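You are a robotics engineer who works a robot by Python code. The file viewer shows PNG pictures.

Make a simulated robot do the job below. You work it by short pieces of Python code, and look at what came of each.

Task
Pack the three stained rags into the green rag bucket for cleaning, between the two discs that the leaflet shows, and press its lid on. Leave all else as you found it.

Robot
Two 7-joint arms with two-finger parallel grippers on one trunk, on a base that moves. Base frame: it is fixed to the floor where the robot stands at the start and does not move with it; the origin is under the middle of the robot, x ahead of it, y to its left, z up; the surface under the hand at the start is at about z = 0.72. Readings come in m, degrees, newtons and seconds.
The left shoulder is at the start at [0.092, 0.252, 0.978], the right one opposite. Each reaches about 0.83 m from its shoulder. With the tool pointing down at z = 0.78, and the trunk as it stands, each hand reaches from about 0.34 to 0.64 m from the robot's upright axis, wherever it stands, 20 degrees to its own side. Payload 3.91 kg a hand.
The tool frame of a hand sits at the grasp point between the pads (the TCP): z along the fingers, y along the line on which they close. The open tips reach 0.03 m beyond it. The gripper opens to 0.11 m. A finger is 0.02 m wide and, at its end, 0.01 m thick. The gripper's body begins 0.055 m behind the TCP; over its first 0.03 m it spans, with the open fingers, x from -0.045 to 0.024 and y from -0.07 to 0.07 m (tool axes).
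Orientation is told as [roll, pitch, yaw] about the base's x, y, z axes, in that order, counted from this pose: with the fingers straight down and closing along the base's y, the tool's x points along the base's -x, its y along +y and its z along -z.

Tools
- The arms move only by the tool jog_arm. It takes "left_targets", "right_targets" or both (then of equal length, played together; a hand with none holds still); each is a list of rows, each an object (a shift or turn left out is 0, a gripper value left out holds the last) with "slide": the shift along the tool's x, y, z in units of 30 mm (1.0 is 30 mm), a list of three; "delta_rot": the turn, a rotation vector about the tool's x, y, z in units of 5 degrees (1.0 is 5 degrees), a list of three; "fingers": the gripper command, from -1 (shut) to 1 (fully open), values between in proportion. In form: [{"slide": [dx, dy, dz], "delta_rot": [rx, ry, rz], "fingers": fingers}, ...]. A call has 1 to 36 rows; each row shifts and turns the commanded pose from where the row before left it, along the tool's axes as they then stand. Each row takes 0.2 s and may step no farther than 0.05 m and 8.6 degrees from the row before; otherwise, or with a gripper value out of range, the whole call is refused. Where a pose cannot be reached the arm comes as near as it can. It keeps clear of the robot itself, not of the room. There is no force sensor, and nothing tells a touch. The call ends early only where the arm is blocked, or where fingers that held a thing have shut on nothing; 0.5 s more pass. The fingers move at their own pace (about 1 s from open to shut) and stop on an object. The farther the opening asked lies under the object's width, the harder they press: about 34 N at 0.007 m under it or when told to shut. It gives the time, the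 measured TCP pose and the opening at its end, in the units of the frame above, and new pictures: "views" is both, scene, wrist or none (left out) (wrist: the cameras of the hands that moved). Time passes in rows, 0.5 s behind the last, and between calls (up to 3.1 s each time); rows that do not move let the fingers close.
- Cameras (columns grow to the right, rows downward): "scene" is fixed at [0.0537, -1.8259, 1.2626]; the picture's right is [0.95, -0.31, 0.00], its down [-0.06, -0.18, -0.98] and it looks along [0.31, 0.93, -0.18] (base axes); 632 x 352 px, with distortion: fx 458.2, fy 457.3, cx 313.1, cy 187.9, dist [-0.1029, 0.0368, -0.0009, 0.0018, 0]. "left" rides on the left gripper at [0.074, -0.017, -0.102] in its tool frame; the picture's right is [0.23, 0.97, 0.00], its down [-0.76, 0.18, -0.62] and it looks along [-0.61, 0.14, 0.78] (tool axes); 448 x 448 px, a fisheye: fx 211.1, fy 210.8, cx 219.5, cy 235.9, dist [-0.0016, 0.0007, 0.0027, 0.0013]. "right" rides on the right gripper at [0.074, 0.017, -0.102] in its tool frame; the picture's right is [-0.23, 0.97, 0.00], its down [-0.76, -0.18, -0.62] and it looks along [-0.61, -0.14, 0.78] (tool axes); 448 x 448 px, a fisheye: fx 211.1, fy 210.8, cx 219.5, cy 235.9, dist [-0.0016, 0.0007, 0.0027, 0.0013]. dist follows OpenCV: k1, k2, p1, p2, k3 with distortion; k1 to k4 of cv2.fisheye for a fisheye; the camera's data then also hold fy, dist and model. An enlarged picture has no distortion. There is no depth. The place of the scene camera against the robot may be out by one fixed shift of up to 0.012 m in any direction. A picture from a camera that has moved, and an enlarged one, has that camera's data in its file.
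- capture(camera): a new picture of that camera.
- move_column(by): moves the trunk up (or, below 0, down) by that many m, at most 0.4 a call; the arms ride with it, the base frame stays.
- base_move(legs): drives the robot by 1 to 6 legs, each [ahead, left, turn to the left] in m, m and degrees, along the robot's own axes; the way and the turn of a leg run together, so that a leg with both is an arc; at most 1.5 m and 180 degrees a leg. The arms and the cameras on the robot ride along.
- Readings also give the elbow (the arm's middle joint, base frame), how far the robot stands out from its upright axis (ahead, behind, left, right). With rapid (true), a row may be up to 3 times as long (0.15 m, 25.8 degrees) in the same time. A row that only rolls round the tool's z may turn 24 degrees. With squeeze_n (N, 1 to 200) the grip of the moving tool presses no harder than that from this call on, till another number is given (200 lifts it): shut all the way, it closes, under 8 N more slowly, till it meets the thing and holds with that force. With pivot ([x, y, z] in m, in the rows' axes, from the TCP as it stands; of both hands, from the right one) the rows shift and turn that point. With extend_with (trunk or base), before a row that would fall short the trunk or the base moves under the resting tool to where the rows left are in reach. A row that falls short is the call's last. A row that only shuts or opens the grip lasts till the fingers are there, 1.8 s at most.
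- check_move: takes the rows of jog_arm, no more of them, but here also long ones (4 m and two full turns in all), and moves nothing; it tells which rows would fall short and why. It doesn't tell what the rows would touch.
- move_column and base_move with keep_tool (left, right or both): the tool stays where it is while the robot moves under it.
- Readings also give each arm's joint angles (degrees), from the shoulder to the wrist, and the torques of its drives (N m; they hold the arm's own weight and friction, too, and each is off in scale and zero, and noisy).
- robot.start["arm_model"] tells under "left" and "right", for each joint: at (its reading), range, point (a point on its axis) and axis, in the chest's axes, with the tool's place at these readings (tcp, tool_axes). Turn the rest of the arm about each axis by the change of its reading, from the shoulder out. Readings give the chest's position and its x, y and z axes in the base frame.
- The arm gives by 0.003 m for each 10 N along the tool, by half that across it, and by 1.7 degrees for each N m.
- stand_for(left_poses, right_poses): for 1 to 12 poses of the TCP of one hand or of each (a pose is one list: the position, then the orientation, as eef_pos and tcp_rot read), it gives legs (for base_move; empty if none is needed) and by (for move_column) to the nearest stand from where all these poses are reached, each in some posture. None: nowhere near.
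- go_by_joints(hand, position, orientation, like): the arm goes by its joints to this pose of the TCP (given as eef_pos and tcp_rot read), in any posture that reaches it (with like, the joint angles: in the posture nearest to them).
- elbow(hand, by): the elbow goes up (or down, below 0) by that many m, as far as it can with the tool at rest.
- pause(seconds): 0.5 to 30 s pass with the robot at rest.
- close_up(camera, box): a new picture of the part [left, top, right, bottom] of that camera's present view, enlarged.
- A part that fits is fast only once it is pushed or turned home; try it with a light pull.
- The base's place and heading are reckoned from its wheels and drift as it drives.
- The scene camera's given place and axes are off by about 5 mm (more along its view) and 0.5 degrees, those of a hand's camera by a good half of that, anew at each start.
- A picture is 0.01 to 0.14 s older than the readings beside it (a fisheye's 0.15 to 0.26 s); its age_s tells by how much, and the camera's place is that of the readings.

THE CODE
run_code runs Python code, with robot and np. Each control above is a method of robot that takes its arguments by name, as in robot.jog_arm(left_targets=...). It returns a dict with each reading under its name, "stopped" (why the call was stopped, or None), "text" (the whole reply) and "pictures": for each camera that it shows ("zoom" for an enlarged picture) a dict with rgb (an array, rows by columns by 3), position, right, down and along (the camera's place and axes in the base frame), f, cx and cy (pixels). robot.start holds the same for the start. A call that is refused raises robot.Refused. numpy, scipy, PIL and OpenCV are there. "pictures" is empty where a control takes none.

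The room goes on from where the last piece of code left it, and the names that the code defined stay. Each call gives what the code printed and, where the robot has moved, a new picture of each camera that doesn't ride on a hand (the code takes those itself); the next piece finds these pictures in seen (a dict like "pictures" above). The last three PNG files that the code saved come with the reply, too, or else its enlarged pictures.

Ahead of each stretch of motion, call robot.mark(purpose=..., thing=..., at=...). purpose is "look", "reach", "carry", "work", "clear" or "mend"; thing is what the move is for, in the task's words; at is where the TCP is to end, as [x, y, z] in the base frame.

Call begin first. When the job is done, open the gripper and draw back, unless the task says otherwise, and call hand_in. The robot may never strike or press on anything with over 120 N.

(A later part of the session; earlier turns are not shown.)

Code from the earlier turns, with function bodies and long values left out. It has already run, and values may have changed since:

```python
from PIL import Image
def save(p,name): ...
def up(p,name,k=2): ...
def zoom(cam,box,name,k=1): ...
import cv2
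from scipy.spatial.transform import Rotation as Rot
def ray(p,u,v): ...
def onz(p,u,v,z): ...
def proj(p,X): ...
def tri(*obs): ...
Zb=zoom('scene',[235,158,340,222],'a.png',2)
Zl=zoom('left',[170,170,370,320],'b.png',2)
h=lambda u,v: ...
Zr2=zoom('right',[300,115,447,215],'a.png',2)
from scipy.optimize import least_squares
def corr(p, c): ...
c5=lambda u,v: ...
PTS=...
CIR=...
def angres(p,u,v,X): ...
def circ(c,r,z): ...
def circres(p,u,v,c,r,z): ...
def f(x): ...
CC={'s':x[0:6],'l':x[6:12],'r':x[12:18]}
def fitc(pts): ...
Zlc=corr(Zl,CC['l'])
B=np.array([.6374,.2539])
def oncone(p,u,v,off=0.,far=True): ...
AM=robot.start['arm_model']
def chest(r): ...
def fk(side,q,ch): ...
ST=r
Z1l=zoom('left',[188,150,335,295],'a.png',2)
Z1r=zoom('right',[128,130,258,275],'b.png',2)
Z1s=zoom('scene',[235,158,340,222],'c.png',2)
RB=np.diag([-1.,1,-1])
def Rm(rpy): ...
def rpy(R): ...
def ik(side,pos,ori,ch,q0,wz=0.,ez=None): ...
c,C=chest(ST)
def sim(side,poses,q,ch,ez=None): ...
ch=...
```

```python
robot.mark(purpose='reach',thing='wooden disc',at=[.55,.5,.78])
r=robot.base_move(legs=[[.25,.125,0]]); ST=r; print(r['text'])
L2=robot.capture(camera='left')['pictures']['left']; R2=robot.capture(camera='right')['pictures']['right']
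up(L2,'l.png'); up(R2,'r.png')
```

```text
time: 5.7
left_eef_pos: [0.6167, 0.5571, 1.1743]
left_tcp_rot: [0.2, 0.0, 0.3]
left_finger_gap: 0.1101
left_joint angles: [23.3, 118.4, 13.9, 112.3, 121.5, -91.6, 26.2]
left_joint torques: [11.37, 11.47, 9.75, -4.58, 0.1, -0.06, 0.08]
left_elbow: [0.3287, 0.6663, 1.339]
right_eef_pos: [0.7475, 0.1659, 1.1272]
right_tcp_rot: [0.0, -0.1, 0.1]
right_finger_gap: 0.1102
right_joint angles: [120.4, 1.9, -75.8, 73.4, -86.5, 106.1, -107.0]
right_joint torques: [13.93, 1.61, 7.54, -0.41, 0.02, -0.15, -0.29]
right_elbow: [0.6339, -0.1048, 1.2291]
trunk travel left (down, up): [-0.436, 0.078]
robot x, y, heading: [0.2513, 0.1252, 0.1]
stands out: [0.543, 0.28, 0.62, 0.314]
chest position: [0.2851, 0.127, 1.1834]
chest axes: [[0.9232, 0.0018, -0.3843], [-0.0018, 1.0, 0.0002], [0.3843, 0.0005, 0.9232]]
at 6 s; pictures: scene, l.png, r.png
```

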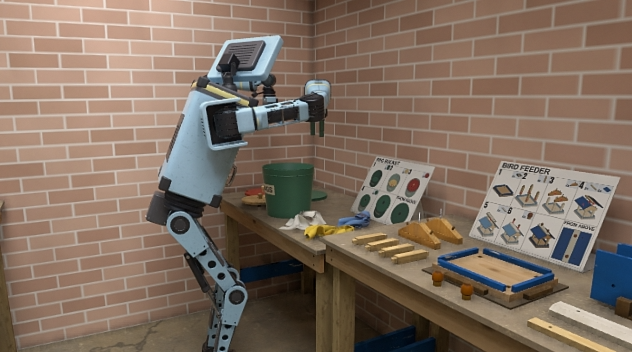

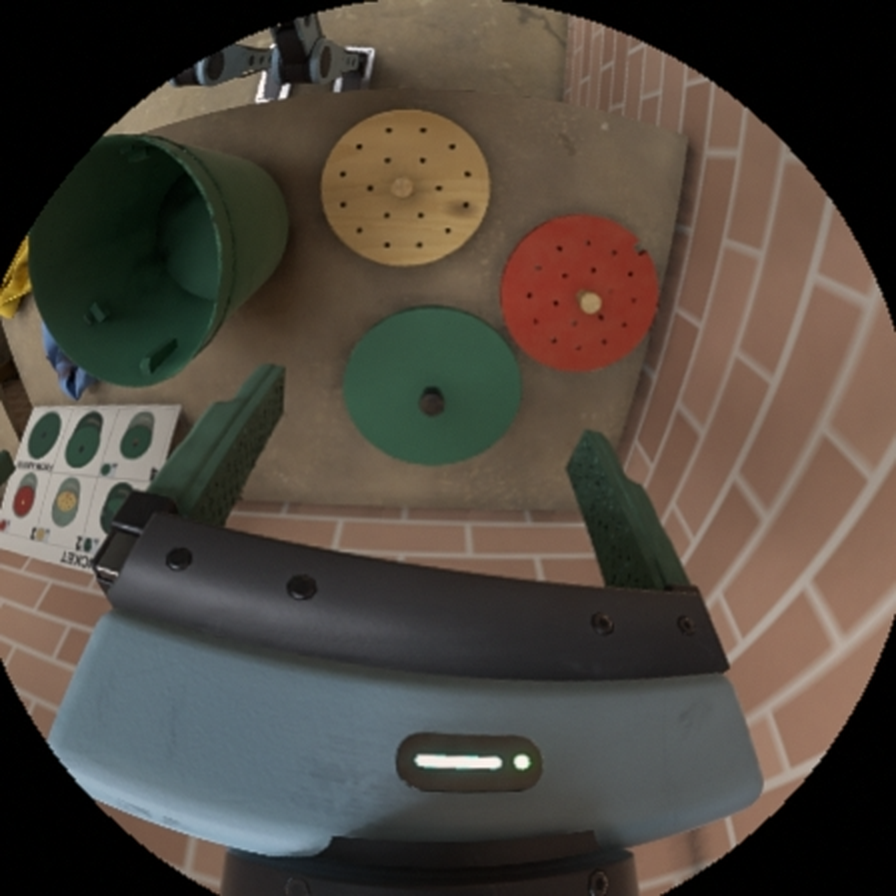

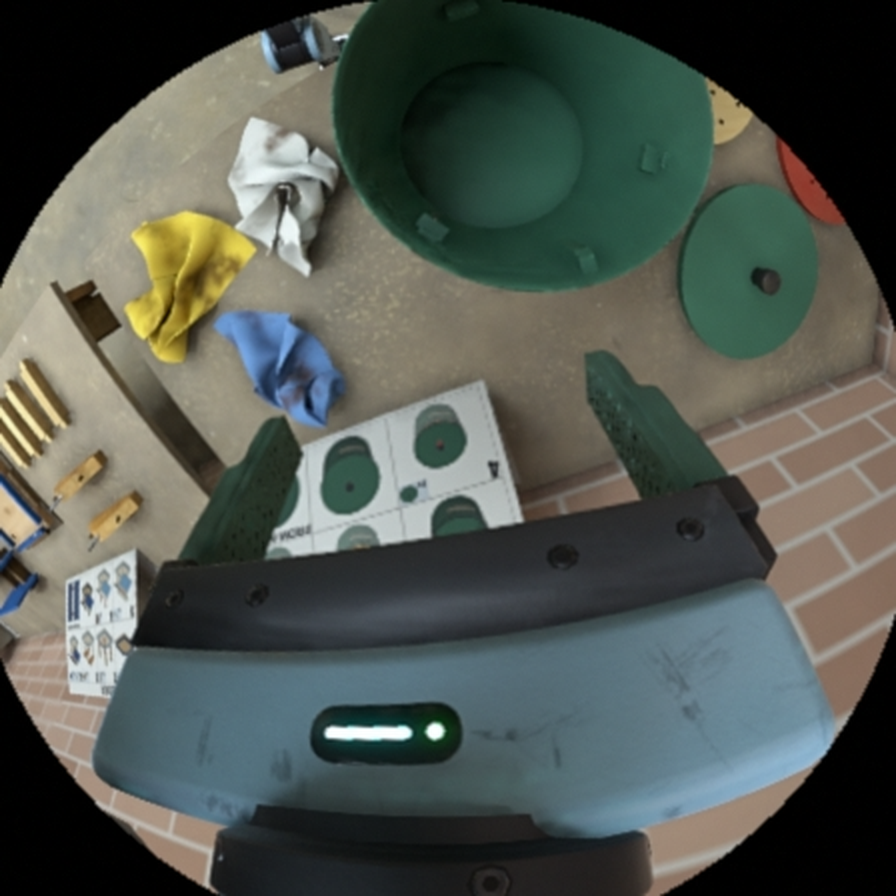

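```python
def upg(p,name,k=2,g=.6):
    a=(255*(p['rgb']/255.)**g).astype(np.uint8); im=Image.fromarray(a); im.resize((im.width*k,im.height*k),Image.LANCZOS).save(name)
Z2w=zoom('left',[158,52,248,135],'a.png',2)
Z2d=zoom('left',[168,103,332,236],'b.png',2)
Z2b=zoom('right',[195,25,345,150],'c.png',2); upg(Z2b,'c.png')
```

```text
at 6 s; pictures: a.png, b.png, c.png
```

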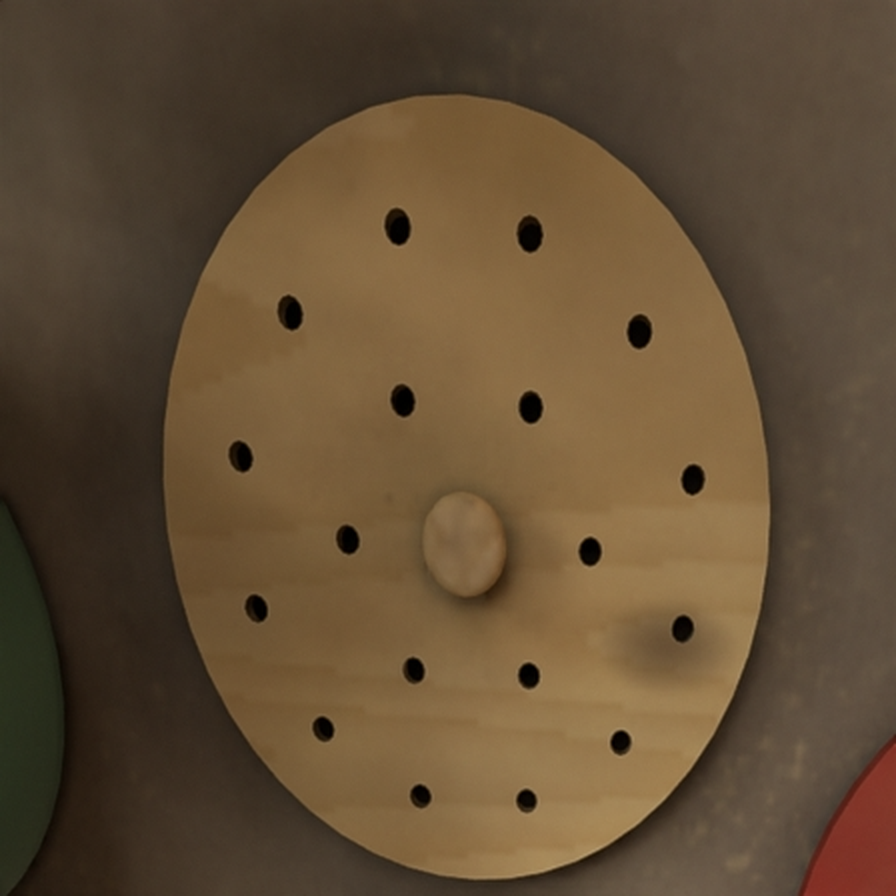

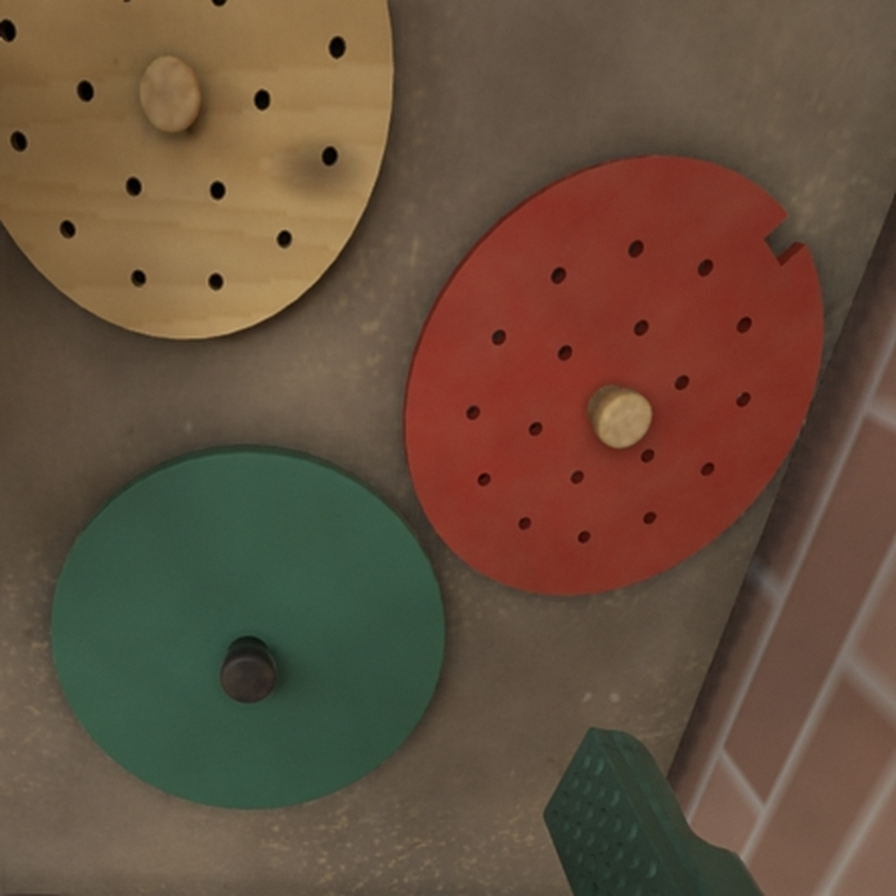

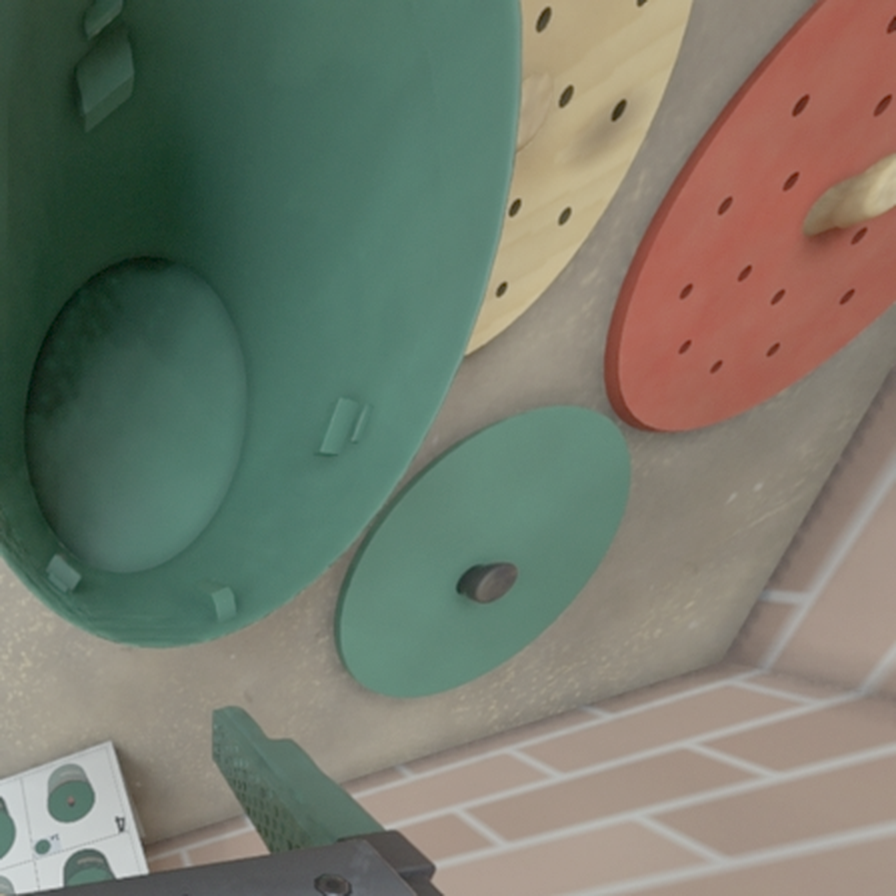

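```python
W2=[(398,227),(530,234),(639,331),(693,479),(683,628),(621,742),(526,800),(421,796),(323,729),(256,608),(241,456),(290,313),(403,400),(531,407),(590,551),(529,675),(414,670),(348,539)]
W1=[(198,186),(277,189),(341,230),(370,293),(359,360),(316,412),(253,439),(185,437),(126,406),(90,351),(89,284),(128,222),(193,259),(271,262),(303,325),(260,381),(187,379),(151,320)]
W0=[(211,305),(288,308),(348,342),(374,394),(361,447),(319,487),(261,507),(199,506),(144,482),(111,439),(108,386),(144,335),(206,366),(281,369),(310,419),(268,463),(200,461),(167,415)]
RD2=[(636,248),(705,267),(744,325),(743,399),(708,469),(650,518),(584,537),(525,523),(484,479),(473,412),(499,337),(559,275),(641,327),(682,383),(647,456),(577,477),(535,429),(565,353)]
WH=np.array([tri((corr(Z2w,CC['l']),*h(*a)),(corr(Z1l,CC['l']),*h(*b)),(Zlc,*h(*c_)))[0] for a,b,c_ in zip(W2,W1,W0)])
print(WH.mean(0),WH[:,2].std())
RH=np.array([onz(corr(Z2d,CC['l']),*h(*a),.732) for a in RD2]); print(RH.mean(0))
def match(p,cam,X,lst):
    U=proj(corr(p,CC[cam]),X)*2+.5
    out=[]
    for q in lst:
        d=np.linalg.norm(U-q,axis=1); i=int(d.argmin()); out.append((i,q)); print(i,np.round(U[i]-q),end='; ')
    print(); return out
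M={}
M['w','Z2b']=match(Z2b,'r',WH,[(619,110),(565,216),(502,289),(566,96),(515,208),(544,19)])
M['w','Zr2']=match(Zr2,'r',WH,[(868,493),(741,582),(656,673),(808,591),(715,682),(727,728),(821,697),(879,704)])
M['w','Zb']=match(Zb,'s',WH,[(181,454),(211,469),(278,478),(361,478),(192,437),(241,423),(254,446),(286,461),(370,461),(304,431)])
M['r','Z1l']=match(Z1l,'l',RH,[(626,405),(689,417),(724,455),(725,505),(523,591),(486,560),(478,514),(503,463),(557,423)])
M['r','Z2b']=match(Z2b,'r',RH,[(801,105),(725,205),(686,291),(685,347),(716,367),(773,350),(847,297),(791,181),(745,273),(778,297),(860,236),(883,105)])
M['r','Zb']=match(Zb,'s',RH,[(310,347),(258,358),(236,371),(251,385),(302,374),(325,360)])
def crop(p,box,name,k=5,g=.7,pts=None):
    a=(255*(p['rgb']/255.)**g).astype(np.uint8)[box[1]:box[3],box[0]:box[2]]
    im=np.array(Image.fromarray(a).resize((a.shape[1]*k,a.shape[0]*k),Image.LANCZOS))
    if pts is not None:
        for u,v in pts:
            if np.isfinite(u) and abs(u)<1e4 and abs(v)<1e4: cv2.circle(im,(int(round((u-box[0]+.5)*k-.5)),int(round((v-box[1]+.5)*k-.5))),1,(255,0,255),-1)
    Image.fromarray(im).save(name)
crop(L2,[0,55,160,205],'a.png',6,pts=proj(corr(L2,CC['l']),np.r_[circ(B,.1246,.9496)[::8],circ(B,.1064,.72)[::8]]))
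crop(R2,[155,0,375,160],'b.png',5,pts=proj(corr(R2,CC['r']),np.r_[circ(B,.1246,.9496)[::8],circ(B,.104,.724)[::8]]))
```

```text
[0.5478 0.5018 0.7523] 0.00023094241628125405
[0.6254 0.7605 0.732 ]
4 [ 15. -18.]; 5 [ 12. -14.]; 6 [ 10. -11.]; 14 [ 14. -17.]; 15 [ 11. -15.]; 13 [ 14. -20.]; 
0 [ 40. -18.]; 11 [ 32. -13.]; 10 [ 27. -10.]; 12 [ 34. -14.]; 17 [27. -9.]; 16 [25. -8.]; 15 [ 30. -10.]; 5 [ 31. -10.]; 
1 [ -6. -10.]; 0 [ -6. -10.]; 11 [ -8. -11.]; 10 [ -9. -12.]; 2 [ -6. -10.]; 3 [ -6. -10.]; 13 [ -7. -11.]; 12 [ -7. -11.]; 17 [ -8. -11.]; 14 [ -7. -10.]; 
0 [-1. -6.]; 1 [-3. -6.]; 2 [-2. -5.]; 3 [-2. -5.]; 7 [-1. -4.]; 8 [-1. -4.]; 9 [-2. -5.]; 10 [-2. -5.]; 11 [-1. -6.]; 
11 [ 13. -16.]; 10 [ 11. -12.]; 9 [  9. -11.]; 8 [  9. -10.]; 7 [ 10. -10.]; 6 [ 10. -10.]; 5 [ 12. -12.]; 17 [ 12. -13.]; 16 [  9. -10.]; 15 [ 10. -11.]; 14 [ 11. -12.]; 12 [ 15. -17.]; 
3 [-7. -2.]; 2 [-7. -2.]; 1 [-8. -1.]; 0 [-7. -2.]; 12 [-6. -2.]; 13 [-7. -2.];
at 6 s; pictures: a.png, b.png
```

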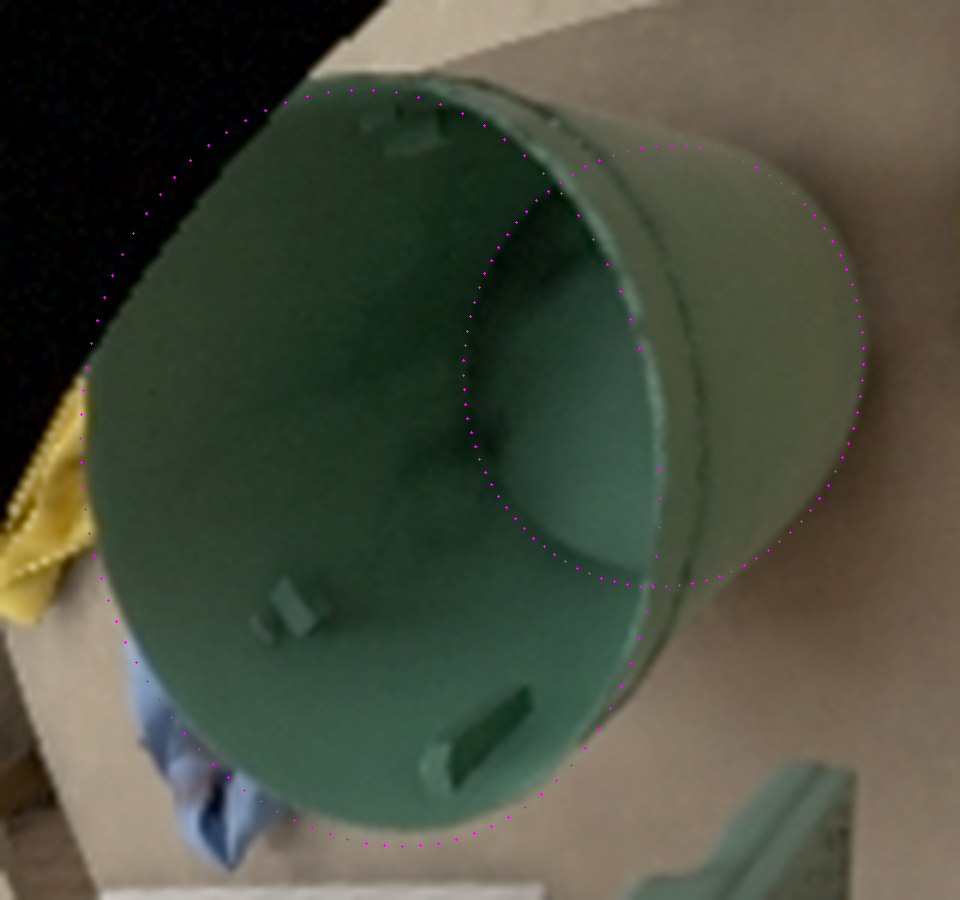

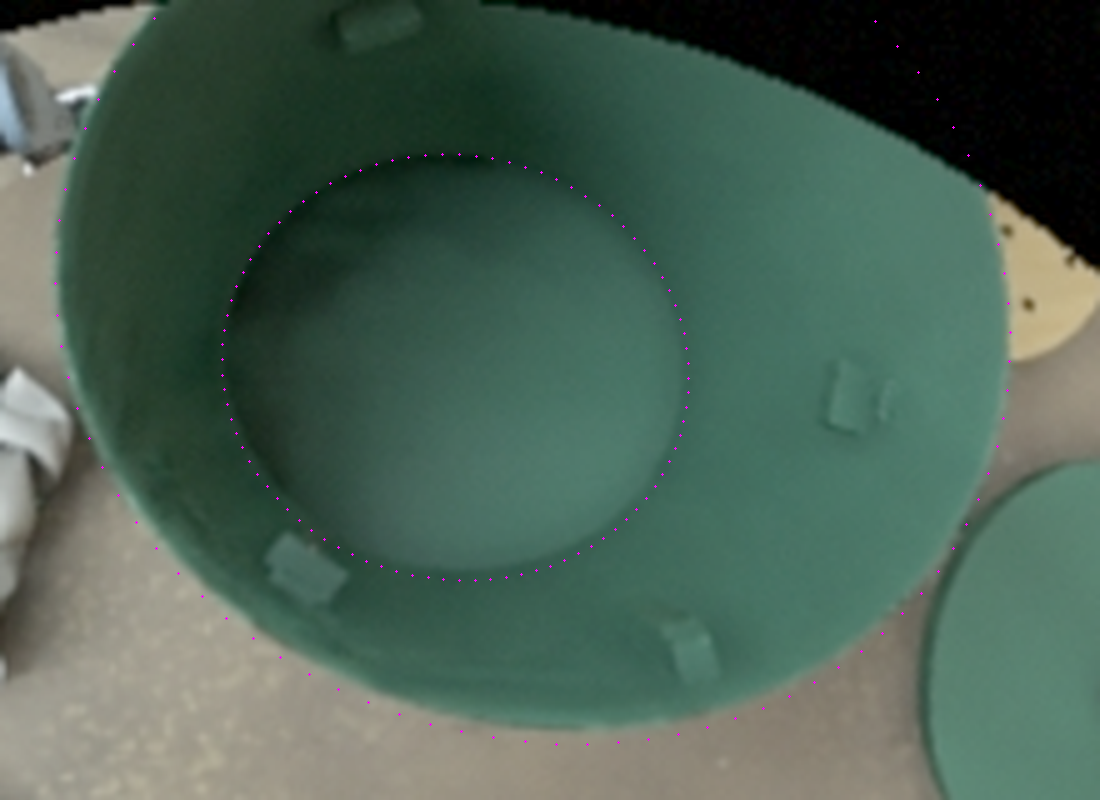

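```python
M['w','Zr2'][-1]=(14,(879,704))
c6=lambda u,v:((u+.5)/6-.5,55+(v+.5)/6-.5)
c7=lambda u,v:(155+(u+.5)/5-.5,(v+.5)/5-.5)
# views: name -> (cam, stand)
VW={'s':('s',0),'l0':('l',0),'r0':('r',0),'l1':('l',0),'r1':('r',0),'l2':('l',1),'r2':('r',1)}
OBS=[]  # (view,pic,u,v,pointname)
for i in range(18):
    OBS+=[('l2',Z2w,*h(*W2[i]),f'w{i}'),('l1',Z1l,*h(*W1[i]),f'w{i}'),('l0',Zl,*h(*W0[i]),f'w{i}'),('l2',Z2d,*h(*RD2[i]),f'r{i}')]
for (k,pn),lst in M.items():
    vw={'Z2b':'r2','Zr2':'r0','Zb':'s','Z1l':'l1'}[pn]
    for i,q in lst: OBS.append((vw,globals()[pn],*h(*q),f'{k}{i}'))
for n in ('wc','yc','y2','wu','knob','label'):
    for cam,p,u,v in PTS[n]: OBS.append((cam if cam=='s' else cam+'0',p,u,v,n))
OBS+=[('r1',Z1r,*h(543,101),'wc'),('r1',Z1r,*h(540,471),'yc'),('r1',Z1r,*h(181,333),'y2'),('r1',Z1r,*h(593,510),'wu'),('l2',Z2w,*h(464,545),'knob'),('l1',Z1l,*h(229,343),'knob'),
 ('l1',Z1l,*h(262,723),'lk'),('l2',Z2d,*h(248,678),'lk'),('r2',Z2b,*h(497,584),'lk'),('l2',Z2d,*h(624,420),'rk'),('s',Zb,*h(374,306),'rk')]
COB=[(cam if cam=='s' else cam+'0',p,u,v,k) for k in CIR for cam,p,u,v in CIR[k]]
COB+=[('s',Z1s,*h(*q),'rim') for q in [(353,96),(400,70),(480,58),(400,118),(500,129)]]
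COB+=[('l2',L2,*c6(*q),'rim') for q in [(350,73),(88,450),(115,600),(190,729),(300,812),(400,830),(500,809),(666,430),(645,320),(590,205)]]
COB+=[('r2',R2,*c7(*q),'rim') for q in [(100,88),(57,270),(100,446),(200,579),(320,666),(450,715),(580,728),(720,711),(850,648),(940,555),(1007,360),(995,220)]]
COB+=[('l2',L2,*c6(*q),'base') for q in [(866,350),(840,480),(830,215)]]
COB+=[('l2',Z2w,*h(*q),'wood') for q in [(450,94),(163,460),(771,510),(480,881),(240,206),(675,215),(270,770),(700,760)]]
COB+=[('l2',Z2d,*h(*q),'red') for q in [(665,155),(824,325),(565,596),(750,506),(450,550)]]
COB+=[('l2',Z2d,*h(*q),'lid') for q in [(52,630),(445,630),(250,809),(250,452),(110,757),(388,757)]]+[('l1',Z1l,*h(*q),'lid') for q in [(75,672),(446,668),(260,804),(265,543)]]+[('r2',Z2b,*h(*q),'lid') for q in [(631,470),(410,697),(341,630),(560,612)]]+[('s',Zb,*h(*q),'lid') for q in [(910,351),(1000,364),(1067,399),(1000,436),(905,447)]]
def camdir(p,u,v):
    o,d=ray(p,u,v); M_=np.stack([p['right'],p['down'],p['along']],1); return o,M_,np.linalg.solve(M_,d)
def bundle(OBS,COB,VW,cir0):
    pn=sorted({o[4] for o in OBS}); vn=list(VW); cn=list(cir0)
    A=[camdir(*o[1:4]) for o in OBS+COB]; O=np.array([a[0] for a in A]); Mx=np.array([a[1] for a in A]); D=np.array([a[2] for a in A])
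    vi=np.array([vn.index(o[0]) for o in OBS+COB]); ci=np.array(['slr'.index(VW[o[0]][0]) for o in OBS+COB]); old=np.array([VW[o[0]][1]==0 for o in OBS+COB])
    sg=np.array([{'s':.0004,'l':.0015,'r':.0015}[VW[o[0]][0]] for o in OBS+COB]); pi=np.array([pn.index(o[4]) for o in OBS]); n=len(OBS)
    X0=[]
    for k in pn:
        ob=[(corr(o[1],CC[VW[o[0]][0]]),o[2],o[3]) for o in OBS if o[4]==k]
        X0.append(tri(*ob)[0] if len(ob)>1 else onz(*ob[0],.732))
    nv=len(vn); i0=21+6*nv; i1=i0+4*len(cn)
    wi=[pn.index(f'w{i}') for i in range(18)]; ri=[pn.index(f'r{i}') for i in range(18)]
    cj=np.array([cn.index(o[4]) for o in COB])
    def f(x):
        Cc=x[:18].reshape(3,6); dr=x[18:21]; V=x[21:i0].reshape(-1,6); K=x[i0:i1].reshape(-1,4); X=x[i1:].reshape(-1,3)
        cc=Cc[ci]+V[vi]; o=O+np.einsum('nij,nj->ni',Mx,cc[:,:3]); d=np.einsum('nij,nj->ni',Mx,Rot.from_rotvec(cc[:,3:]).apply(D))
        Rz=Rot.from_rotvec([0,0,dr[2]]); o[old]=Rz.apply(o[old])+[dr[0],dr[1],0]; d[old]=Rz.apply(d[old])
        e=X[pi]-o[:n]; e/=np.linalg.norm(e,axis=1)[:,None]
        res=[(np.cross(d[:n],e)/sg[:n,None]).ravel()]
        k=K[cj]; oo=o[n:]; dd=d[n:]
        P=oo+dd*((k[:,3]-oo[:,2])/dd[:,2])[:,None]; th=np.arctan2(P[:,1]-k[:,1],P[:,0]-k[:,0])
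        ths=th[:,None]+np.linspace(-.3,.3,61)[None]
        E=np.stack([k[:,0,None]+k[:,2,None]*np.cos(ths),k[:,1,None]+k[:,2,None]*np.sin(ths),k[:,3,None]+0*ths],2)-oo[:,None]
        E/=np.linalg.norm(E,axis=2)[:,:,None]; j=np.einsum('nkj,nj->nk',E,dd).argmax(1); ar=np.arange(len(j)); t=ths[ar,j]
        nn=np.cross(E[ar,j],np.c_[-np.sin(t),np.cos(t),0*t]); nn/=np.linalg.norm(nn,axis=1)[:,None]
        res.append((nn*dd).sum(1)/sg[n:]/1.3)
        res+=[Cc[0,:3]/.008,Cc[0,3:]/.007,Cc[1:,:3].ravel()/.002,Cc[1:,3:].ravel()/.004,dr/[.005,.005,.008],V[:,:3].ravel()/.0006,V[:,3:].ravel()/.002]
        res.append([(X[pn.index(q),2]-.721)/.003 for q in('wc','yc','y2')])
        Kk=dict(zip(cn,K))
        res+=[(X[wi,2]-Kk['wood'][3])/.0003,(X[ri,2]-Kk['red'][3])/.0003,(X[wi,:2].mean(0)-Kk['wood'][:2])/.0003,(X[ri,:2].mean(0)-Kk['red'][:2])/.0003,(Kk['rim'][:2]-Kk['base'][:2])/.0002,[(Kk['base'][3]-.72)/.002],(X[pn.index('rk'),:2]-Kk['red'][:2])/.0005,(X[pn.index('lk'),:2]-Kk['lid'][:2])/.0005,(X[pn.index('knob'),:2]-Kk['wood'][:2])/.0005]
        return np.concatenate(res)
    x0=np.r_[CC['s'],CC['l'],CC['r'],np.zeros(3+6*nv),np.concatenate([cir0[k] for k in cn]),np.concatenate(X0)]
    s=least_squares(f,x0,loss='soft_l1',x_scale=.003,max_nfev=60); x=s.x
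    print('cost',s.cost,len(s.fun),'max',np.abs(s.fun).max()); print(x[:18].reshape(3,6)); print('drift',x[18:21]); print(x[21:i0].reshape(-1,6))
    K=dict(zip(cn,x[i0:i1].reshape(-1,4))); X=dict(zip(pn,x[i1:].reshape(-1,3)))
    for k in K: print(k,K[k])
    for k in X:
        if not k[1:].isdigit() or k=='y2': print(k,X[k])
    return dict(zip('slr',x[:18].reshape(3,6))),x[18:21],dict(zip(vn,x[21:i0].reshape(-1,6))),K,X
cir0={'rim':[.635,.254,.1246,.95],'base':[.635,.254,.106,.72],'wood':[.548,.5,.097,.75],'red':[.625,.76,.114,.732],'lid':[.826,.596,.13,.735]}
CC2,DR,VV,KK,XX=bundle(OBS,COB,VW,cir0)
```

```text
cost 110.51105344416567 655 max 41.127160759452444
[[-0.0034  0.0019  0.0023 -0.0048  0.0114  0.0036]
 [-0.0001 -0.0013 -0.      0.0024 -0.0009 -0.0022]
 [ 0.0003  0.0009  0.0005  0.0002  0.0031  0.0003]]
drift [-0.0039 -0.0002  0.0002]
[[-0.      0.      0.     -0.0003  0.0005  0.0003]
 [ 0.0003 -0.0002  0.0001  0.0002  0.0017 -0.0006]
 [ 0.      0.      0.0001 -0.0008  0.0005  0.0007]
 [-0.0003 -0.0001 -0.0001  0.0001 -0.003  -0.0005]
 [ 0.      0.      0.0001 -0.0001  0.      0.0002]
 [-0.      0.0001 -0.0001  0.0002  0.0001  0.0006]
 [-0.      0.     -0.0001  0.0011  0.0001 -0.0008]]
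rim [0.6324 0.2551 0.1242 0.9497]
base [0.6324 0.2551 0.1067 0.7207]
wood [0.5472 0.501  0.0996 0.747 ]
red [0.6255 0.7603 0.1139 0.7301]
lid [0.822  0.598  0.1295 0.7327]
knob [0.5471 0.5009 0.7695]
label [0.5454 0.1806 0.8291]
lk [0.822 0.598 0.766]
rk [0.6253 0.7601 0.7637]
wc [0.5164 0.0023 0.721 ]
wu [ 0.6894 -0.0185  0.752 ]
y2 [ 0.5725 -0.1865  0.7216]
yc [ 0.6794 -0.0451  0.7205]
at 6 s; pictures: none, as the robot has not moved
```

```python
CC=CC2; B=KK['rim'][:2].copy()
from scipy.spatial.transform import Slerp
def pose(side,st=None):
    st=st or ST; return np.array(st[side+'_eef_pos'],float),Rm(st[side+'_tcp_rot'])
def gap2f(g): return float(np.clip(g/.055-1,-1,1))
def rows_from(p,R,seq):
    rows=[]
    for q,Q,g in seq:
        row={'slide':(R.T@(q-p)/.03).tolist(),'delta_rot':(np.degrees(Rot.from_matrix(R.T@Q).as_rotvec())/5).tolist()}
        if g is not None: row['fingers']=gap2f(g)
        rows.append(row); p,R=q,Q
    return rows
def path(side,wps,step=.04,dang=7.5,rnd=.04,n=None,gap=None,start=None,ease=True):
    """wps: list of (pos, rpy); rounded corners, eased ends"""
    p,R=start or pose(side)
    P=[np.r_[p,rpy(R)]]+[np.r_[w[0],w[1]] for w in wps]; P=np.array(P,float)
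    k=step/dang
    L=np.array([max(np.linalg.norm(P[i+1,:3]-P[i,:3]),k*np.linalg.norm(P[i+1,3:]-P[i,3:]),1e-6) for i in range(len(P)-1)])
    D=[P[0]]
    for i in range(1,len(P)-1):
        a=P[i]+(P[i-1]-P[i])*min(.5,rnd/L[i-1]); b=P[i]+(P[i+1]-P[i])*min(.5,rnd/L[i])
        D+=[(1-t)**2*a+2*t*(1-t)*P[i]+t*t*b for t in np.linspace(0,1,12)]
    D=np.array(D+[P[-1]]); dl=np.maximum(np.linalg.norm(np.diff(D[:,:3],axis=0),axis=1),k*np.linalg.norm(np.diff(D[:,3:],axis=0),axis=1))+1e-9
    s=np.r_[0,np.cumsum(dl)]
    if n is None: n=max(1,int(np.ceil(s[-1]/step+(1 if ease else 0))))
    w=np.ones(n)
    if ease and n>2: w[0]=w[-1]=.5
    ss=np.cumsum(w)/w.sum()*s[-1]
    Q=np.stack([np.interp(ss,s,D[:,j]) for j in range(6)],1)
    return rows_from(p,R,[(q[:3],Rm(q[3:]),gap) for q in Q])
def show(r,sides=('left','right')):
    print('t',r['time'],'stopped',r['stopped'])
    for s in sides: print(s,r[s+'_eef_pos'],r[s+'_tcp_rot'],'gap',r[s+'_finger_gap'],'q',r[s+'_joint angles'],'elb',r[s+'_elbow'],'tq',r[s+'_joint torques'])
    print('out',r['stands out'],'chest',r['chest position'],'base',r['robot x, y, heading'])
def jog(left=None,right=None,**kw):
    global ST
    if left and right:
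        n=max(len(left),len(right)); left=left+[{}]*(n-len(left)); right=right+[{}]*(n-len(right))
    a={}
    if left:a['left_targets']=left
    if right:a['right_targets']=right
    r=robot.jog_arm(**a,**kw); ST=r; show(r,[k[:-8] for k in a])
    if r['stopped']: print(r['text'])
    return r
Wd=KK['wood'][:2]; o45=[0,0,-45]
chk=rows_from(*pose('left'),[(np.r_[Wd,.86],Rm(o45),None),(np.r_[Wd,.78],Rm(o45),None),(np.r_[Wd,1.04],Rm(o45),None),(np.r_[B,1.04],Rm(o45),None),(np.r_[B,.785],Rm(o45),None)])
r=robot.check_move(left_targets=chk); print(r)
ch=chest(ST)
sim('left',[[*Wd,.86,0,0,-45,1.17],[*Wd,.78,0,0,-45,1.16],[*Wd,1.04,0,0,-45,1.18],[*B,1.04,0,0,-45,1.27],[*B,.785,0,0,-45,1.2]],[120,50,-120,130,90,-50,10],ch)
```

```text
{'stopped': None, 'text': 'left hand would fall short: row 5 (row 5: joint 1, 2 at its end (1 is at the shoulder); short by 0.071 m and 0.0 degrees; another posture of the arm reaches the last pose; with extend_with the robot looks for a place from which the rows are in reach)', 'left hand would fall short': 'row 5 (row 5: joint 1, 2 at its end (1 is at the shoulder); short by 0.071 m and 0.0 degrees; another posture of the arm reaches the last pose; with extend_with the robot looks for a place from which the rows are in reach)', 'pictures': {}}
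[  0.547   0.501   0.86    0.      0.    -45.      1.17 ] err 0.0 [ 126.   86. -132.  135.   70.  -70.    8.] elb [0.352 0.71  1.167] incl 20 az 127 wall 0.124
[  0.547   0.501   0.78    0.      0.    -45.      1.16 ] err 0.0 [ 116.   76. -138.  127.   60.  -55.   15.] elb [0.403 0.698 1.159] incl 35 az 120 wall 0.145
[  0.547   0.501   1.04    0.      0.    -45.      1.18 ] err 0.0 [ 144.   91. -109.  140.   99.  -98.    4.] elb [0.328 0.712 1.18 ] incl -8 az 131 wall 0.116
[  0.632   0.255   1.04    0.      0.    -45.      1.27 ] err 0.0 [ 133.   37. -102.  124.  104.  -81.   39.] elb [0.571 0.555 1.27 ] incl 9 az 96 wall 0.317
[  0.632   0.255   0.785   0.      0.    -45.      1.2  ] err 0.0 [ 121.   19. -139.  113.   77.  -45.   51.] elb [0.624 0.469 1.198] incl 45 az 84 wall 0.412
at 6 s; pictures: scene
```

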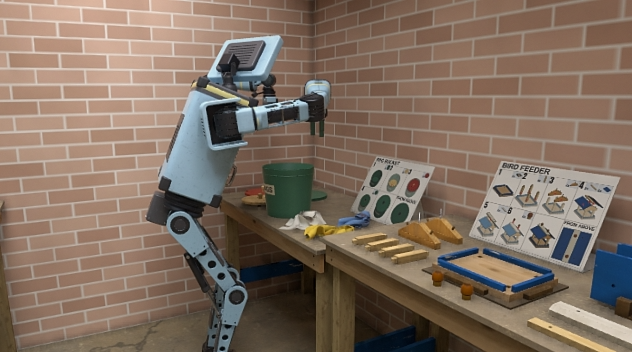

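```python
q0=np.array(ST['left_joint angles'])
for z,ez in ((.86,1.14),(.84,1.15)):
    qg,e,P=ik('left',np.r_[Wd,z],o45,ch,[110,78,-125,133,65,-70,8],ez=ez); print(qg,e)
    for t in np.linspace(0,1,9):
        p,R,P=fk('left',q0+(qg-q0)*t,ch); print(round(t,2),p,np.round(rpy(R)),P[3],'wall %.3f'%((.767+.195*P[3,0]-P[3,1])*.98),'bk %.3f'%np.linalg.norm(p[:2]-B))
```

```text
[  95.2371   86.8813 -100.1351  135.172    69.108   -71.7067    6.6695] 0.006967913718621546
0.0 [0.6165 0.5577 1.1745] [0. 0. 0.] [0.3297 0.6684 1.3408] wall 0.160 bk 0.303
0.12 [0.6028 0.5933 1.1316] [1. 0. 1.] [0.3089 0.6821 1.3165] wall 0.142 bk 0.339
0.25 [0.5891 0.6138 1.0844] [2. 1. 0.] [0.2949 0.6934 1.2889] wall 0.129 bk 0.361
0.38 [0.5777 0.619  1.0357] [ 1.  1. -3.] [0.2881 0.7021 1.2598] wall 0.119 bk 0.368
0.5 [0.5694 0.6102 0.9888] [ 1.  2. -9.] [0.2885 0.7082 1.2312] wall 0.113 bk 0.361
0.62 [0.5638 0.5902 0.9465] [ -0.   2. -16.] [0.2956 0.7118 1.2051] wall 0.111 bk 0.342
0.75 [0.5593 0.5626 0.9105] [ -1.   2. -24.] [0.3085 0.7131 1.1831] wall 0.112 bk 0.316
0.88 [0.5543 0.5315 0.8818] [ -1.   1. -34.] [0.3259 0.7123 1.1666] wall 0.116 bk 0.287
1.0 [0.5472 0.501  0.86  ] [  0.   0. -45.] [0.3463 0.7098 1.1565] wall 0.122 bk 0.260
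[ 102.951    85.114  -112.0298  133.3628   66.4743  -68.1736    7.902 ] 0.001649442811283181
0.0 [0.6165 0.5577 1.1745] [0. 0. 0.] [0.3297 0.6684 1.3408] wall 0.160 bk 0.303
0.12 [0.6027 0.5974 1.1289] [ 1. -0.  2.] [0.3069 0.6829 1.3147] wall 0.141 bk 0.344
0.25 [0.5889 0.6198 1.0778] [1. 0. 2.] [0.292  0.6947 1.2848] wall 0.127 bk 0.367
0.38 [0.5778 0.6246 1.0247] [ 1.  1. -2.] [0.2857 0.7036 1.2535] wall 0.117 bk 0.373
0.5 [0.5702 0.6136 0.974 ] [-0.  1. -7.] [0.2878 0.7094 1.2232] wall 0.111 bk 0.364
0.62 [0.5653 0.5907 0.9288] [ -1.   2. -14.] [0.2974 0.7125 1.1965] wall 0.110 bk 0.342
0.75 [0.5612 0.5608 0.8912] [ -1.   1. -23.] [0.3132 0.713  1.1753] wall 0.113 bk 0.314
0.88 [0.5556 0.5292 0.8618] [ -1.   0. -34.] [0.3334 0.7115 1.1613] wall 0.118 bk 0.285
1.0 [0.5472 0.501  0.84  ] [  0.   0. -45.] [0.3558 0.7084 1.1553] wall 0.125 bk 0.260
at 6 s; pictures: none, as the robot has not moved
```

```python
qg,e,P=ik('left',np.r_[Wd,.835],o45,ch,[110,78,-125,133,65,-70,8],ez=1.158); print(qg)
robot.mark(purpose='reach',thing='wooden disc',at=[*Wd,.781])
r=robot.go_by_joints(hand='left',position=[*Wd,.835],orientation=o45,like=qg.tolist()); ST=r; show(r)
def cap(side,name=None,pts=None,g=.8):
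    p=robot.capture(camera=side)['pictures'][side]
    if name: crop(p,[0,0,448,448],name,2,g,None if pts is None else proj(corr(p,CC[side[0]]),pts))
    return p
L3=cap('left','l.png',np.r_[circ(Wd,.0996,.747)[::10],circ(Wd,.0133,.772)[::30]])
Z3=zoom('left',[140,90,300,250],'a.png',2)
```

```text
[ 111.0498   84.2573 -121.5296  132.8755   65.989   -66.53      8.6123]
t 10.5 stopped None
left [0.5477, 0.5005, 0.8353] [-0.2, -0.2, -45.1] gap 0.1101 q [103.4, 84.8, -113.6, 132.6, 66.0, -67.1, 7.7] elb [0.3607, 0.7078, 1.1553] tq [9.37, 2.42, 8.45, 1.57, 0.13, -0.02, 0.0]
right [0.749, 0.1655, 1.1263] [0.0, -0.1, 0.1] gap 0.1102 q [120.4, 1.9, -75.8, 73.4, -86.5, 106.1, -107.0] elb [0.6339, -0.1048, 1.2291] tq [13.75, 1.16, 6.77, -0.49, 0.07, -0.19, -0.16]
out [0.543, 0.28, 0.65, 0.314] chest [0.286, 0.126, 1.184] base [0.2514, 0.1252, 0.1]
at 11 s; pictures: scene, l.png, a.png
```

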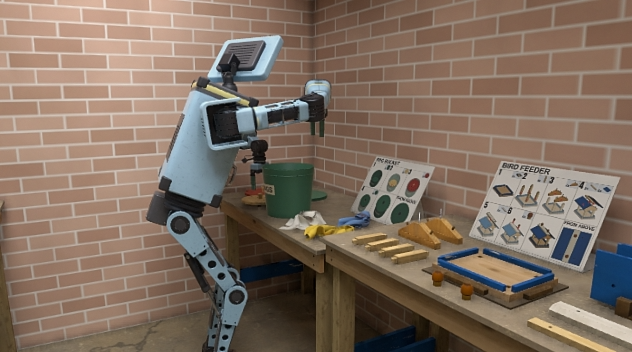

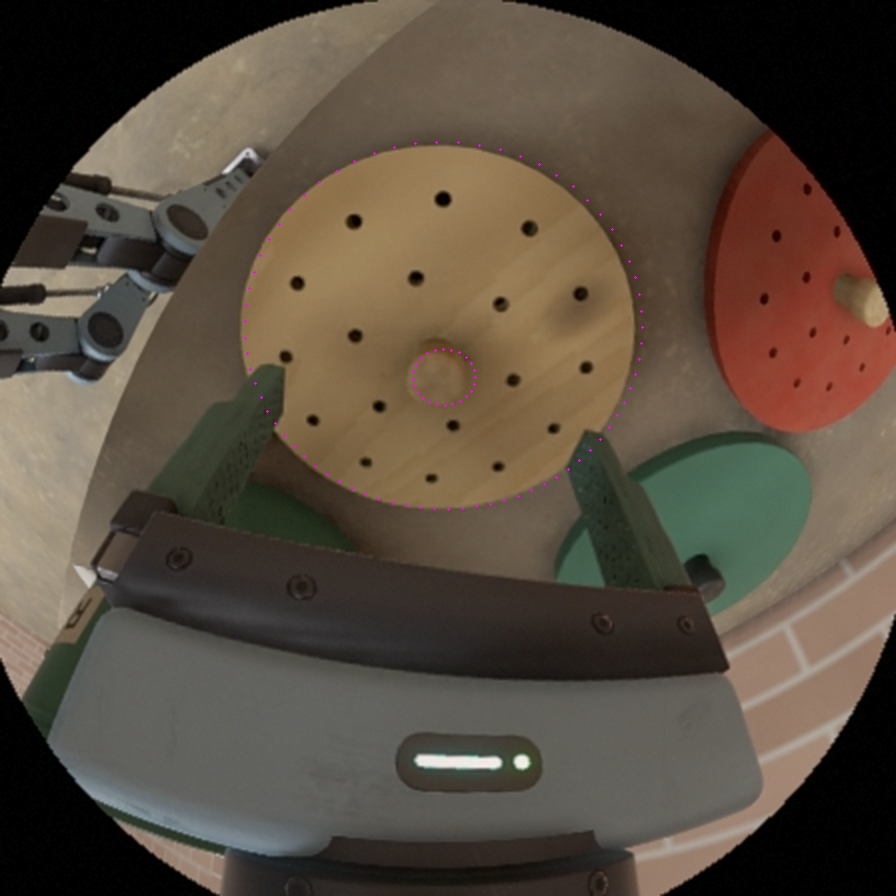

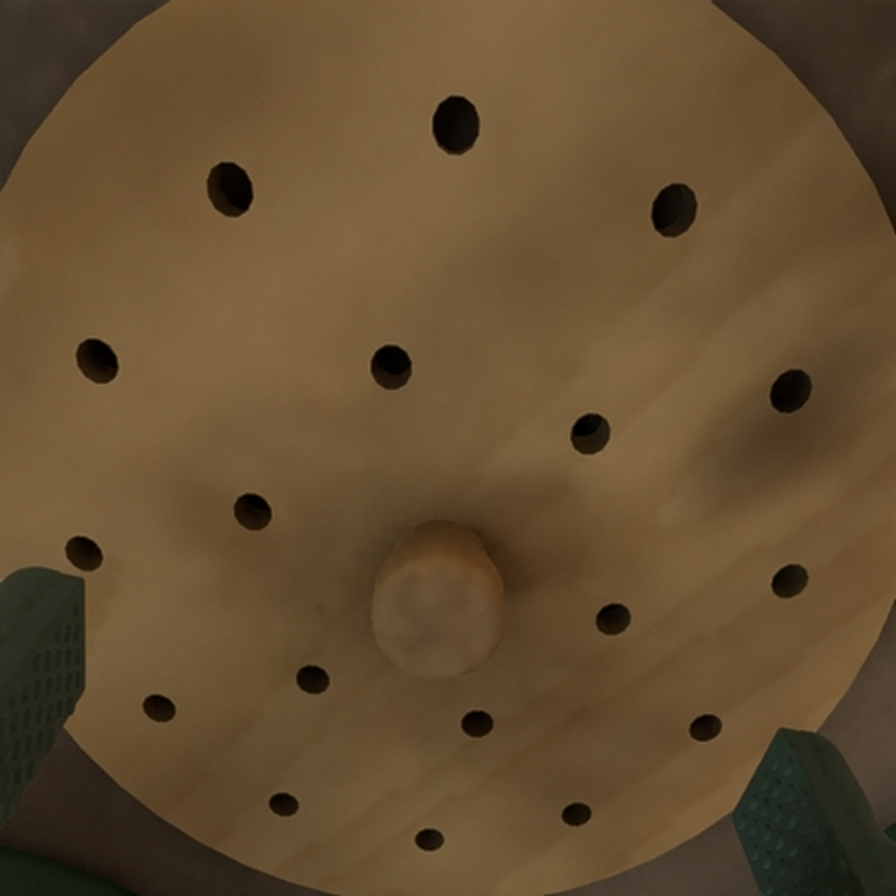

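```python
W3={0:(97,360),1:(230,189),2:(456,125),3:(674,210),4:(791,391),5:(790,580),6:(706,727),7:(576,814),8:(429,839),9:(284,804),10:(159,708),11:(84,553),12:(253,511),13:(391,367),14:(590,433),15:(613,619),16:(477,723),17:(312,679)}
Z3c=corr(Z3,CC['l'])
for z in (.745,.747,.749):
    P=np.array([onz(Z3c,*h(*W3[i]),z) for i in range(18)]); print(z,P.mean(0),fitc(P[:12]))
WH=np.array([XX[f'w{i}'] for i in range(18)]); print(fitc(WH[:12]),np.round((P-WH)[:4],4))
p,R=pose('left')
for pic in (Z3,Z3c):
  for q in [(85,578),(85,690),(783,731),(735,815)]:
    o,d=ray(pic,*h(*q)); o=R.T@(o-p); d=R.T@d; print(q,o+d*(.03-o[2])/d[2])
```

```text
0.745 [0.5472 0.4972 0.745 ] (array([0.5472, 0.4973]), np.float64(0.07580317815617228), np.float64(8.832027568657545e-05))
0.747 [0.5465 0.4977 0.747 ] (array([0.5465, 0.4977]), np.float64(0.07500655527685961), np.float64(8.739210942716653e-05))
0.749 [0.5458 0.4982 0.749 ] (array([0.5458, 0.4982]), np.float64(0.07420993239754699), np.float64(8.646394316778015e-05))
(array([0.5472, 0.501 ]), np.float64(0.07516349065568811), np.float64(0.00011307547227309067)) [[-0.0007 -0.0022  0.002 ]
 [-0.0005 -0.0026  0.002 ]
 [-0.0004 -0.003   0.002 ]
 [-0.0004 -0.0037  0.002 ]]
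(85, 578) [ 0.0076 -0.058   0.03  ]
(85, 690) [-0.012  -0.0581  0.03  ]
(783, 731) [0.0064 0.0554 0.03  ]
(735, 815) [-0.0119  0.055   0.03  ]
(85, 578) [ 0.0092 -0.0583  0.03  ]
(85, 690) [-0.0103 -0.0584  0.03  ]
(783, 731) [0.0083 0.0542 0.03  ]
(735, 815) [-0.0099  0.0538  0.03  ]
at 11 s; pictures: none, as the robot has not moved
```

```python
Zf=zoom('right',[125,150,315,250],'a.png',2)
```

```text
at 11 s; pictures: a.png
```

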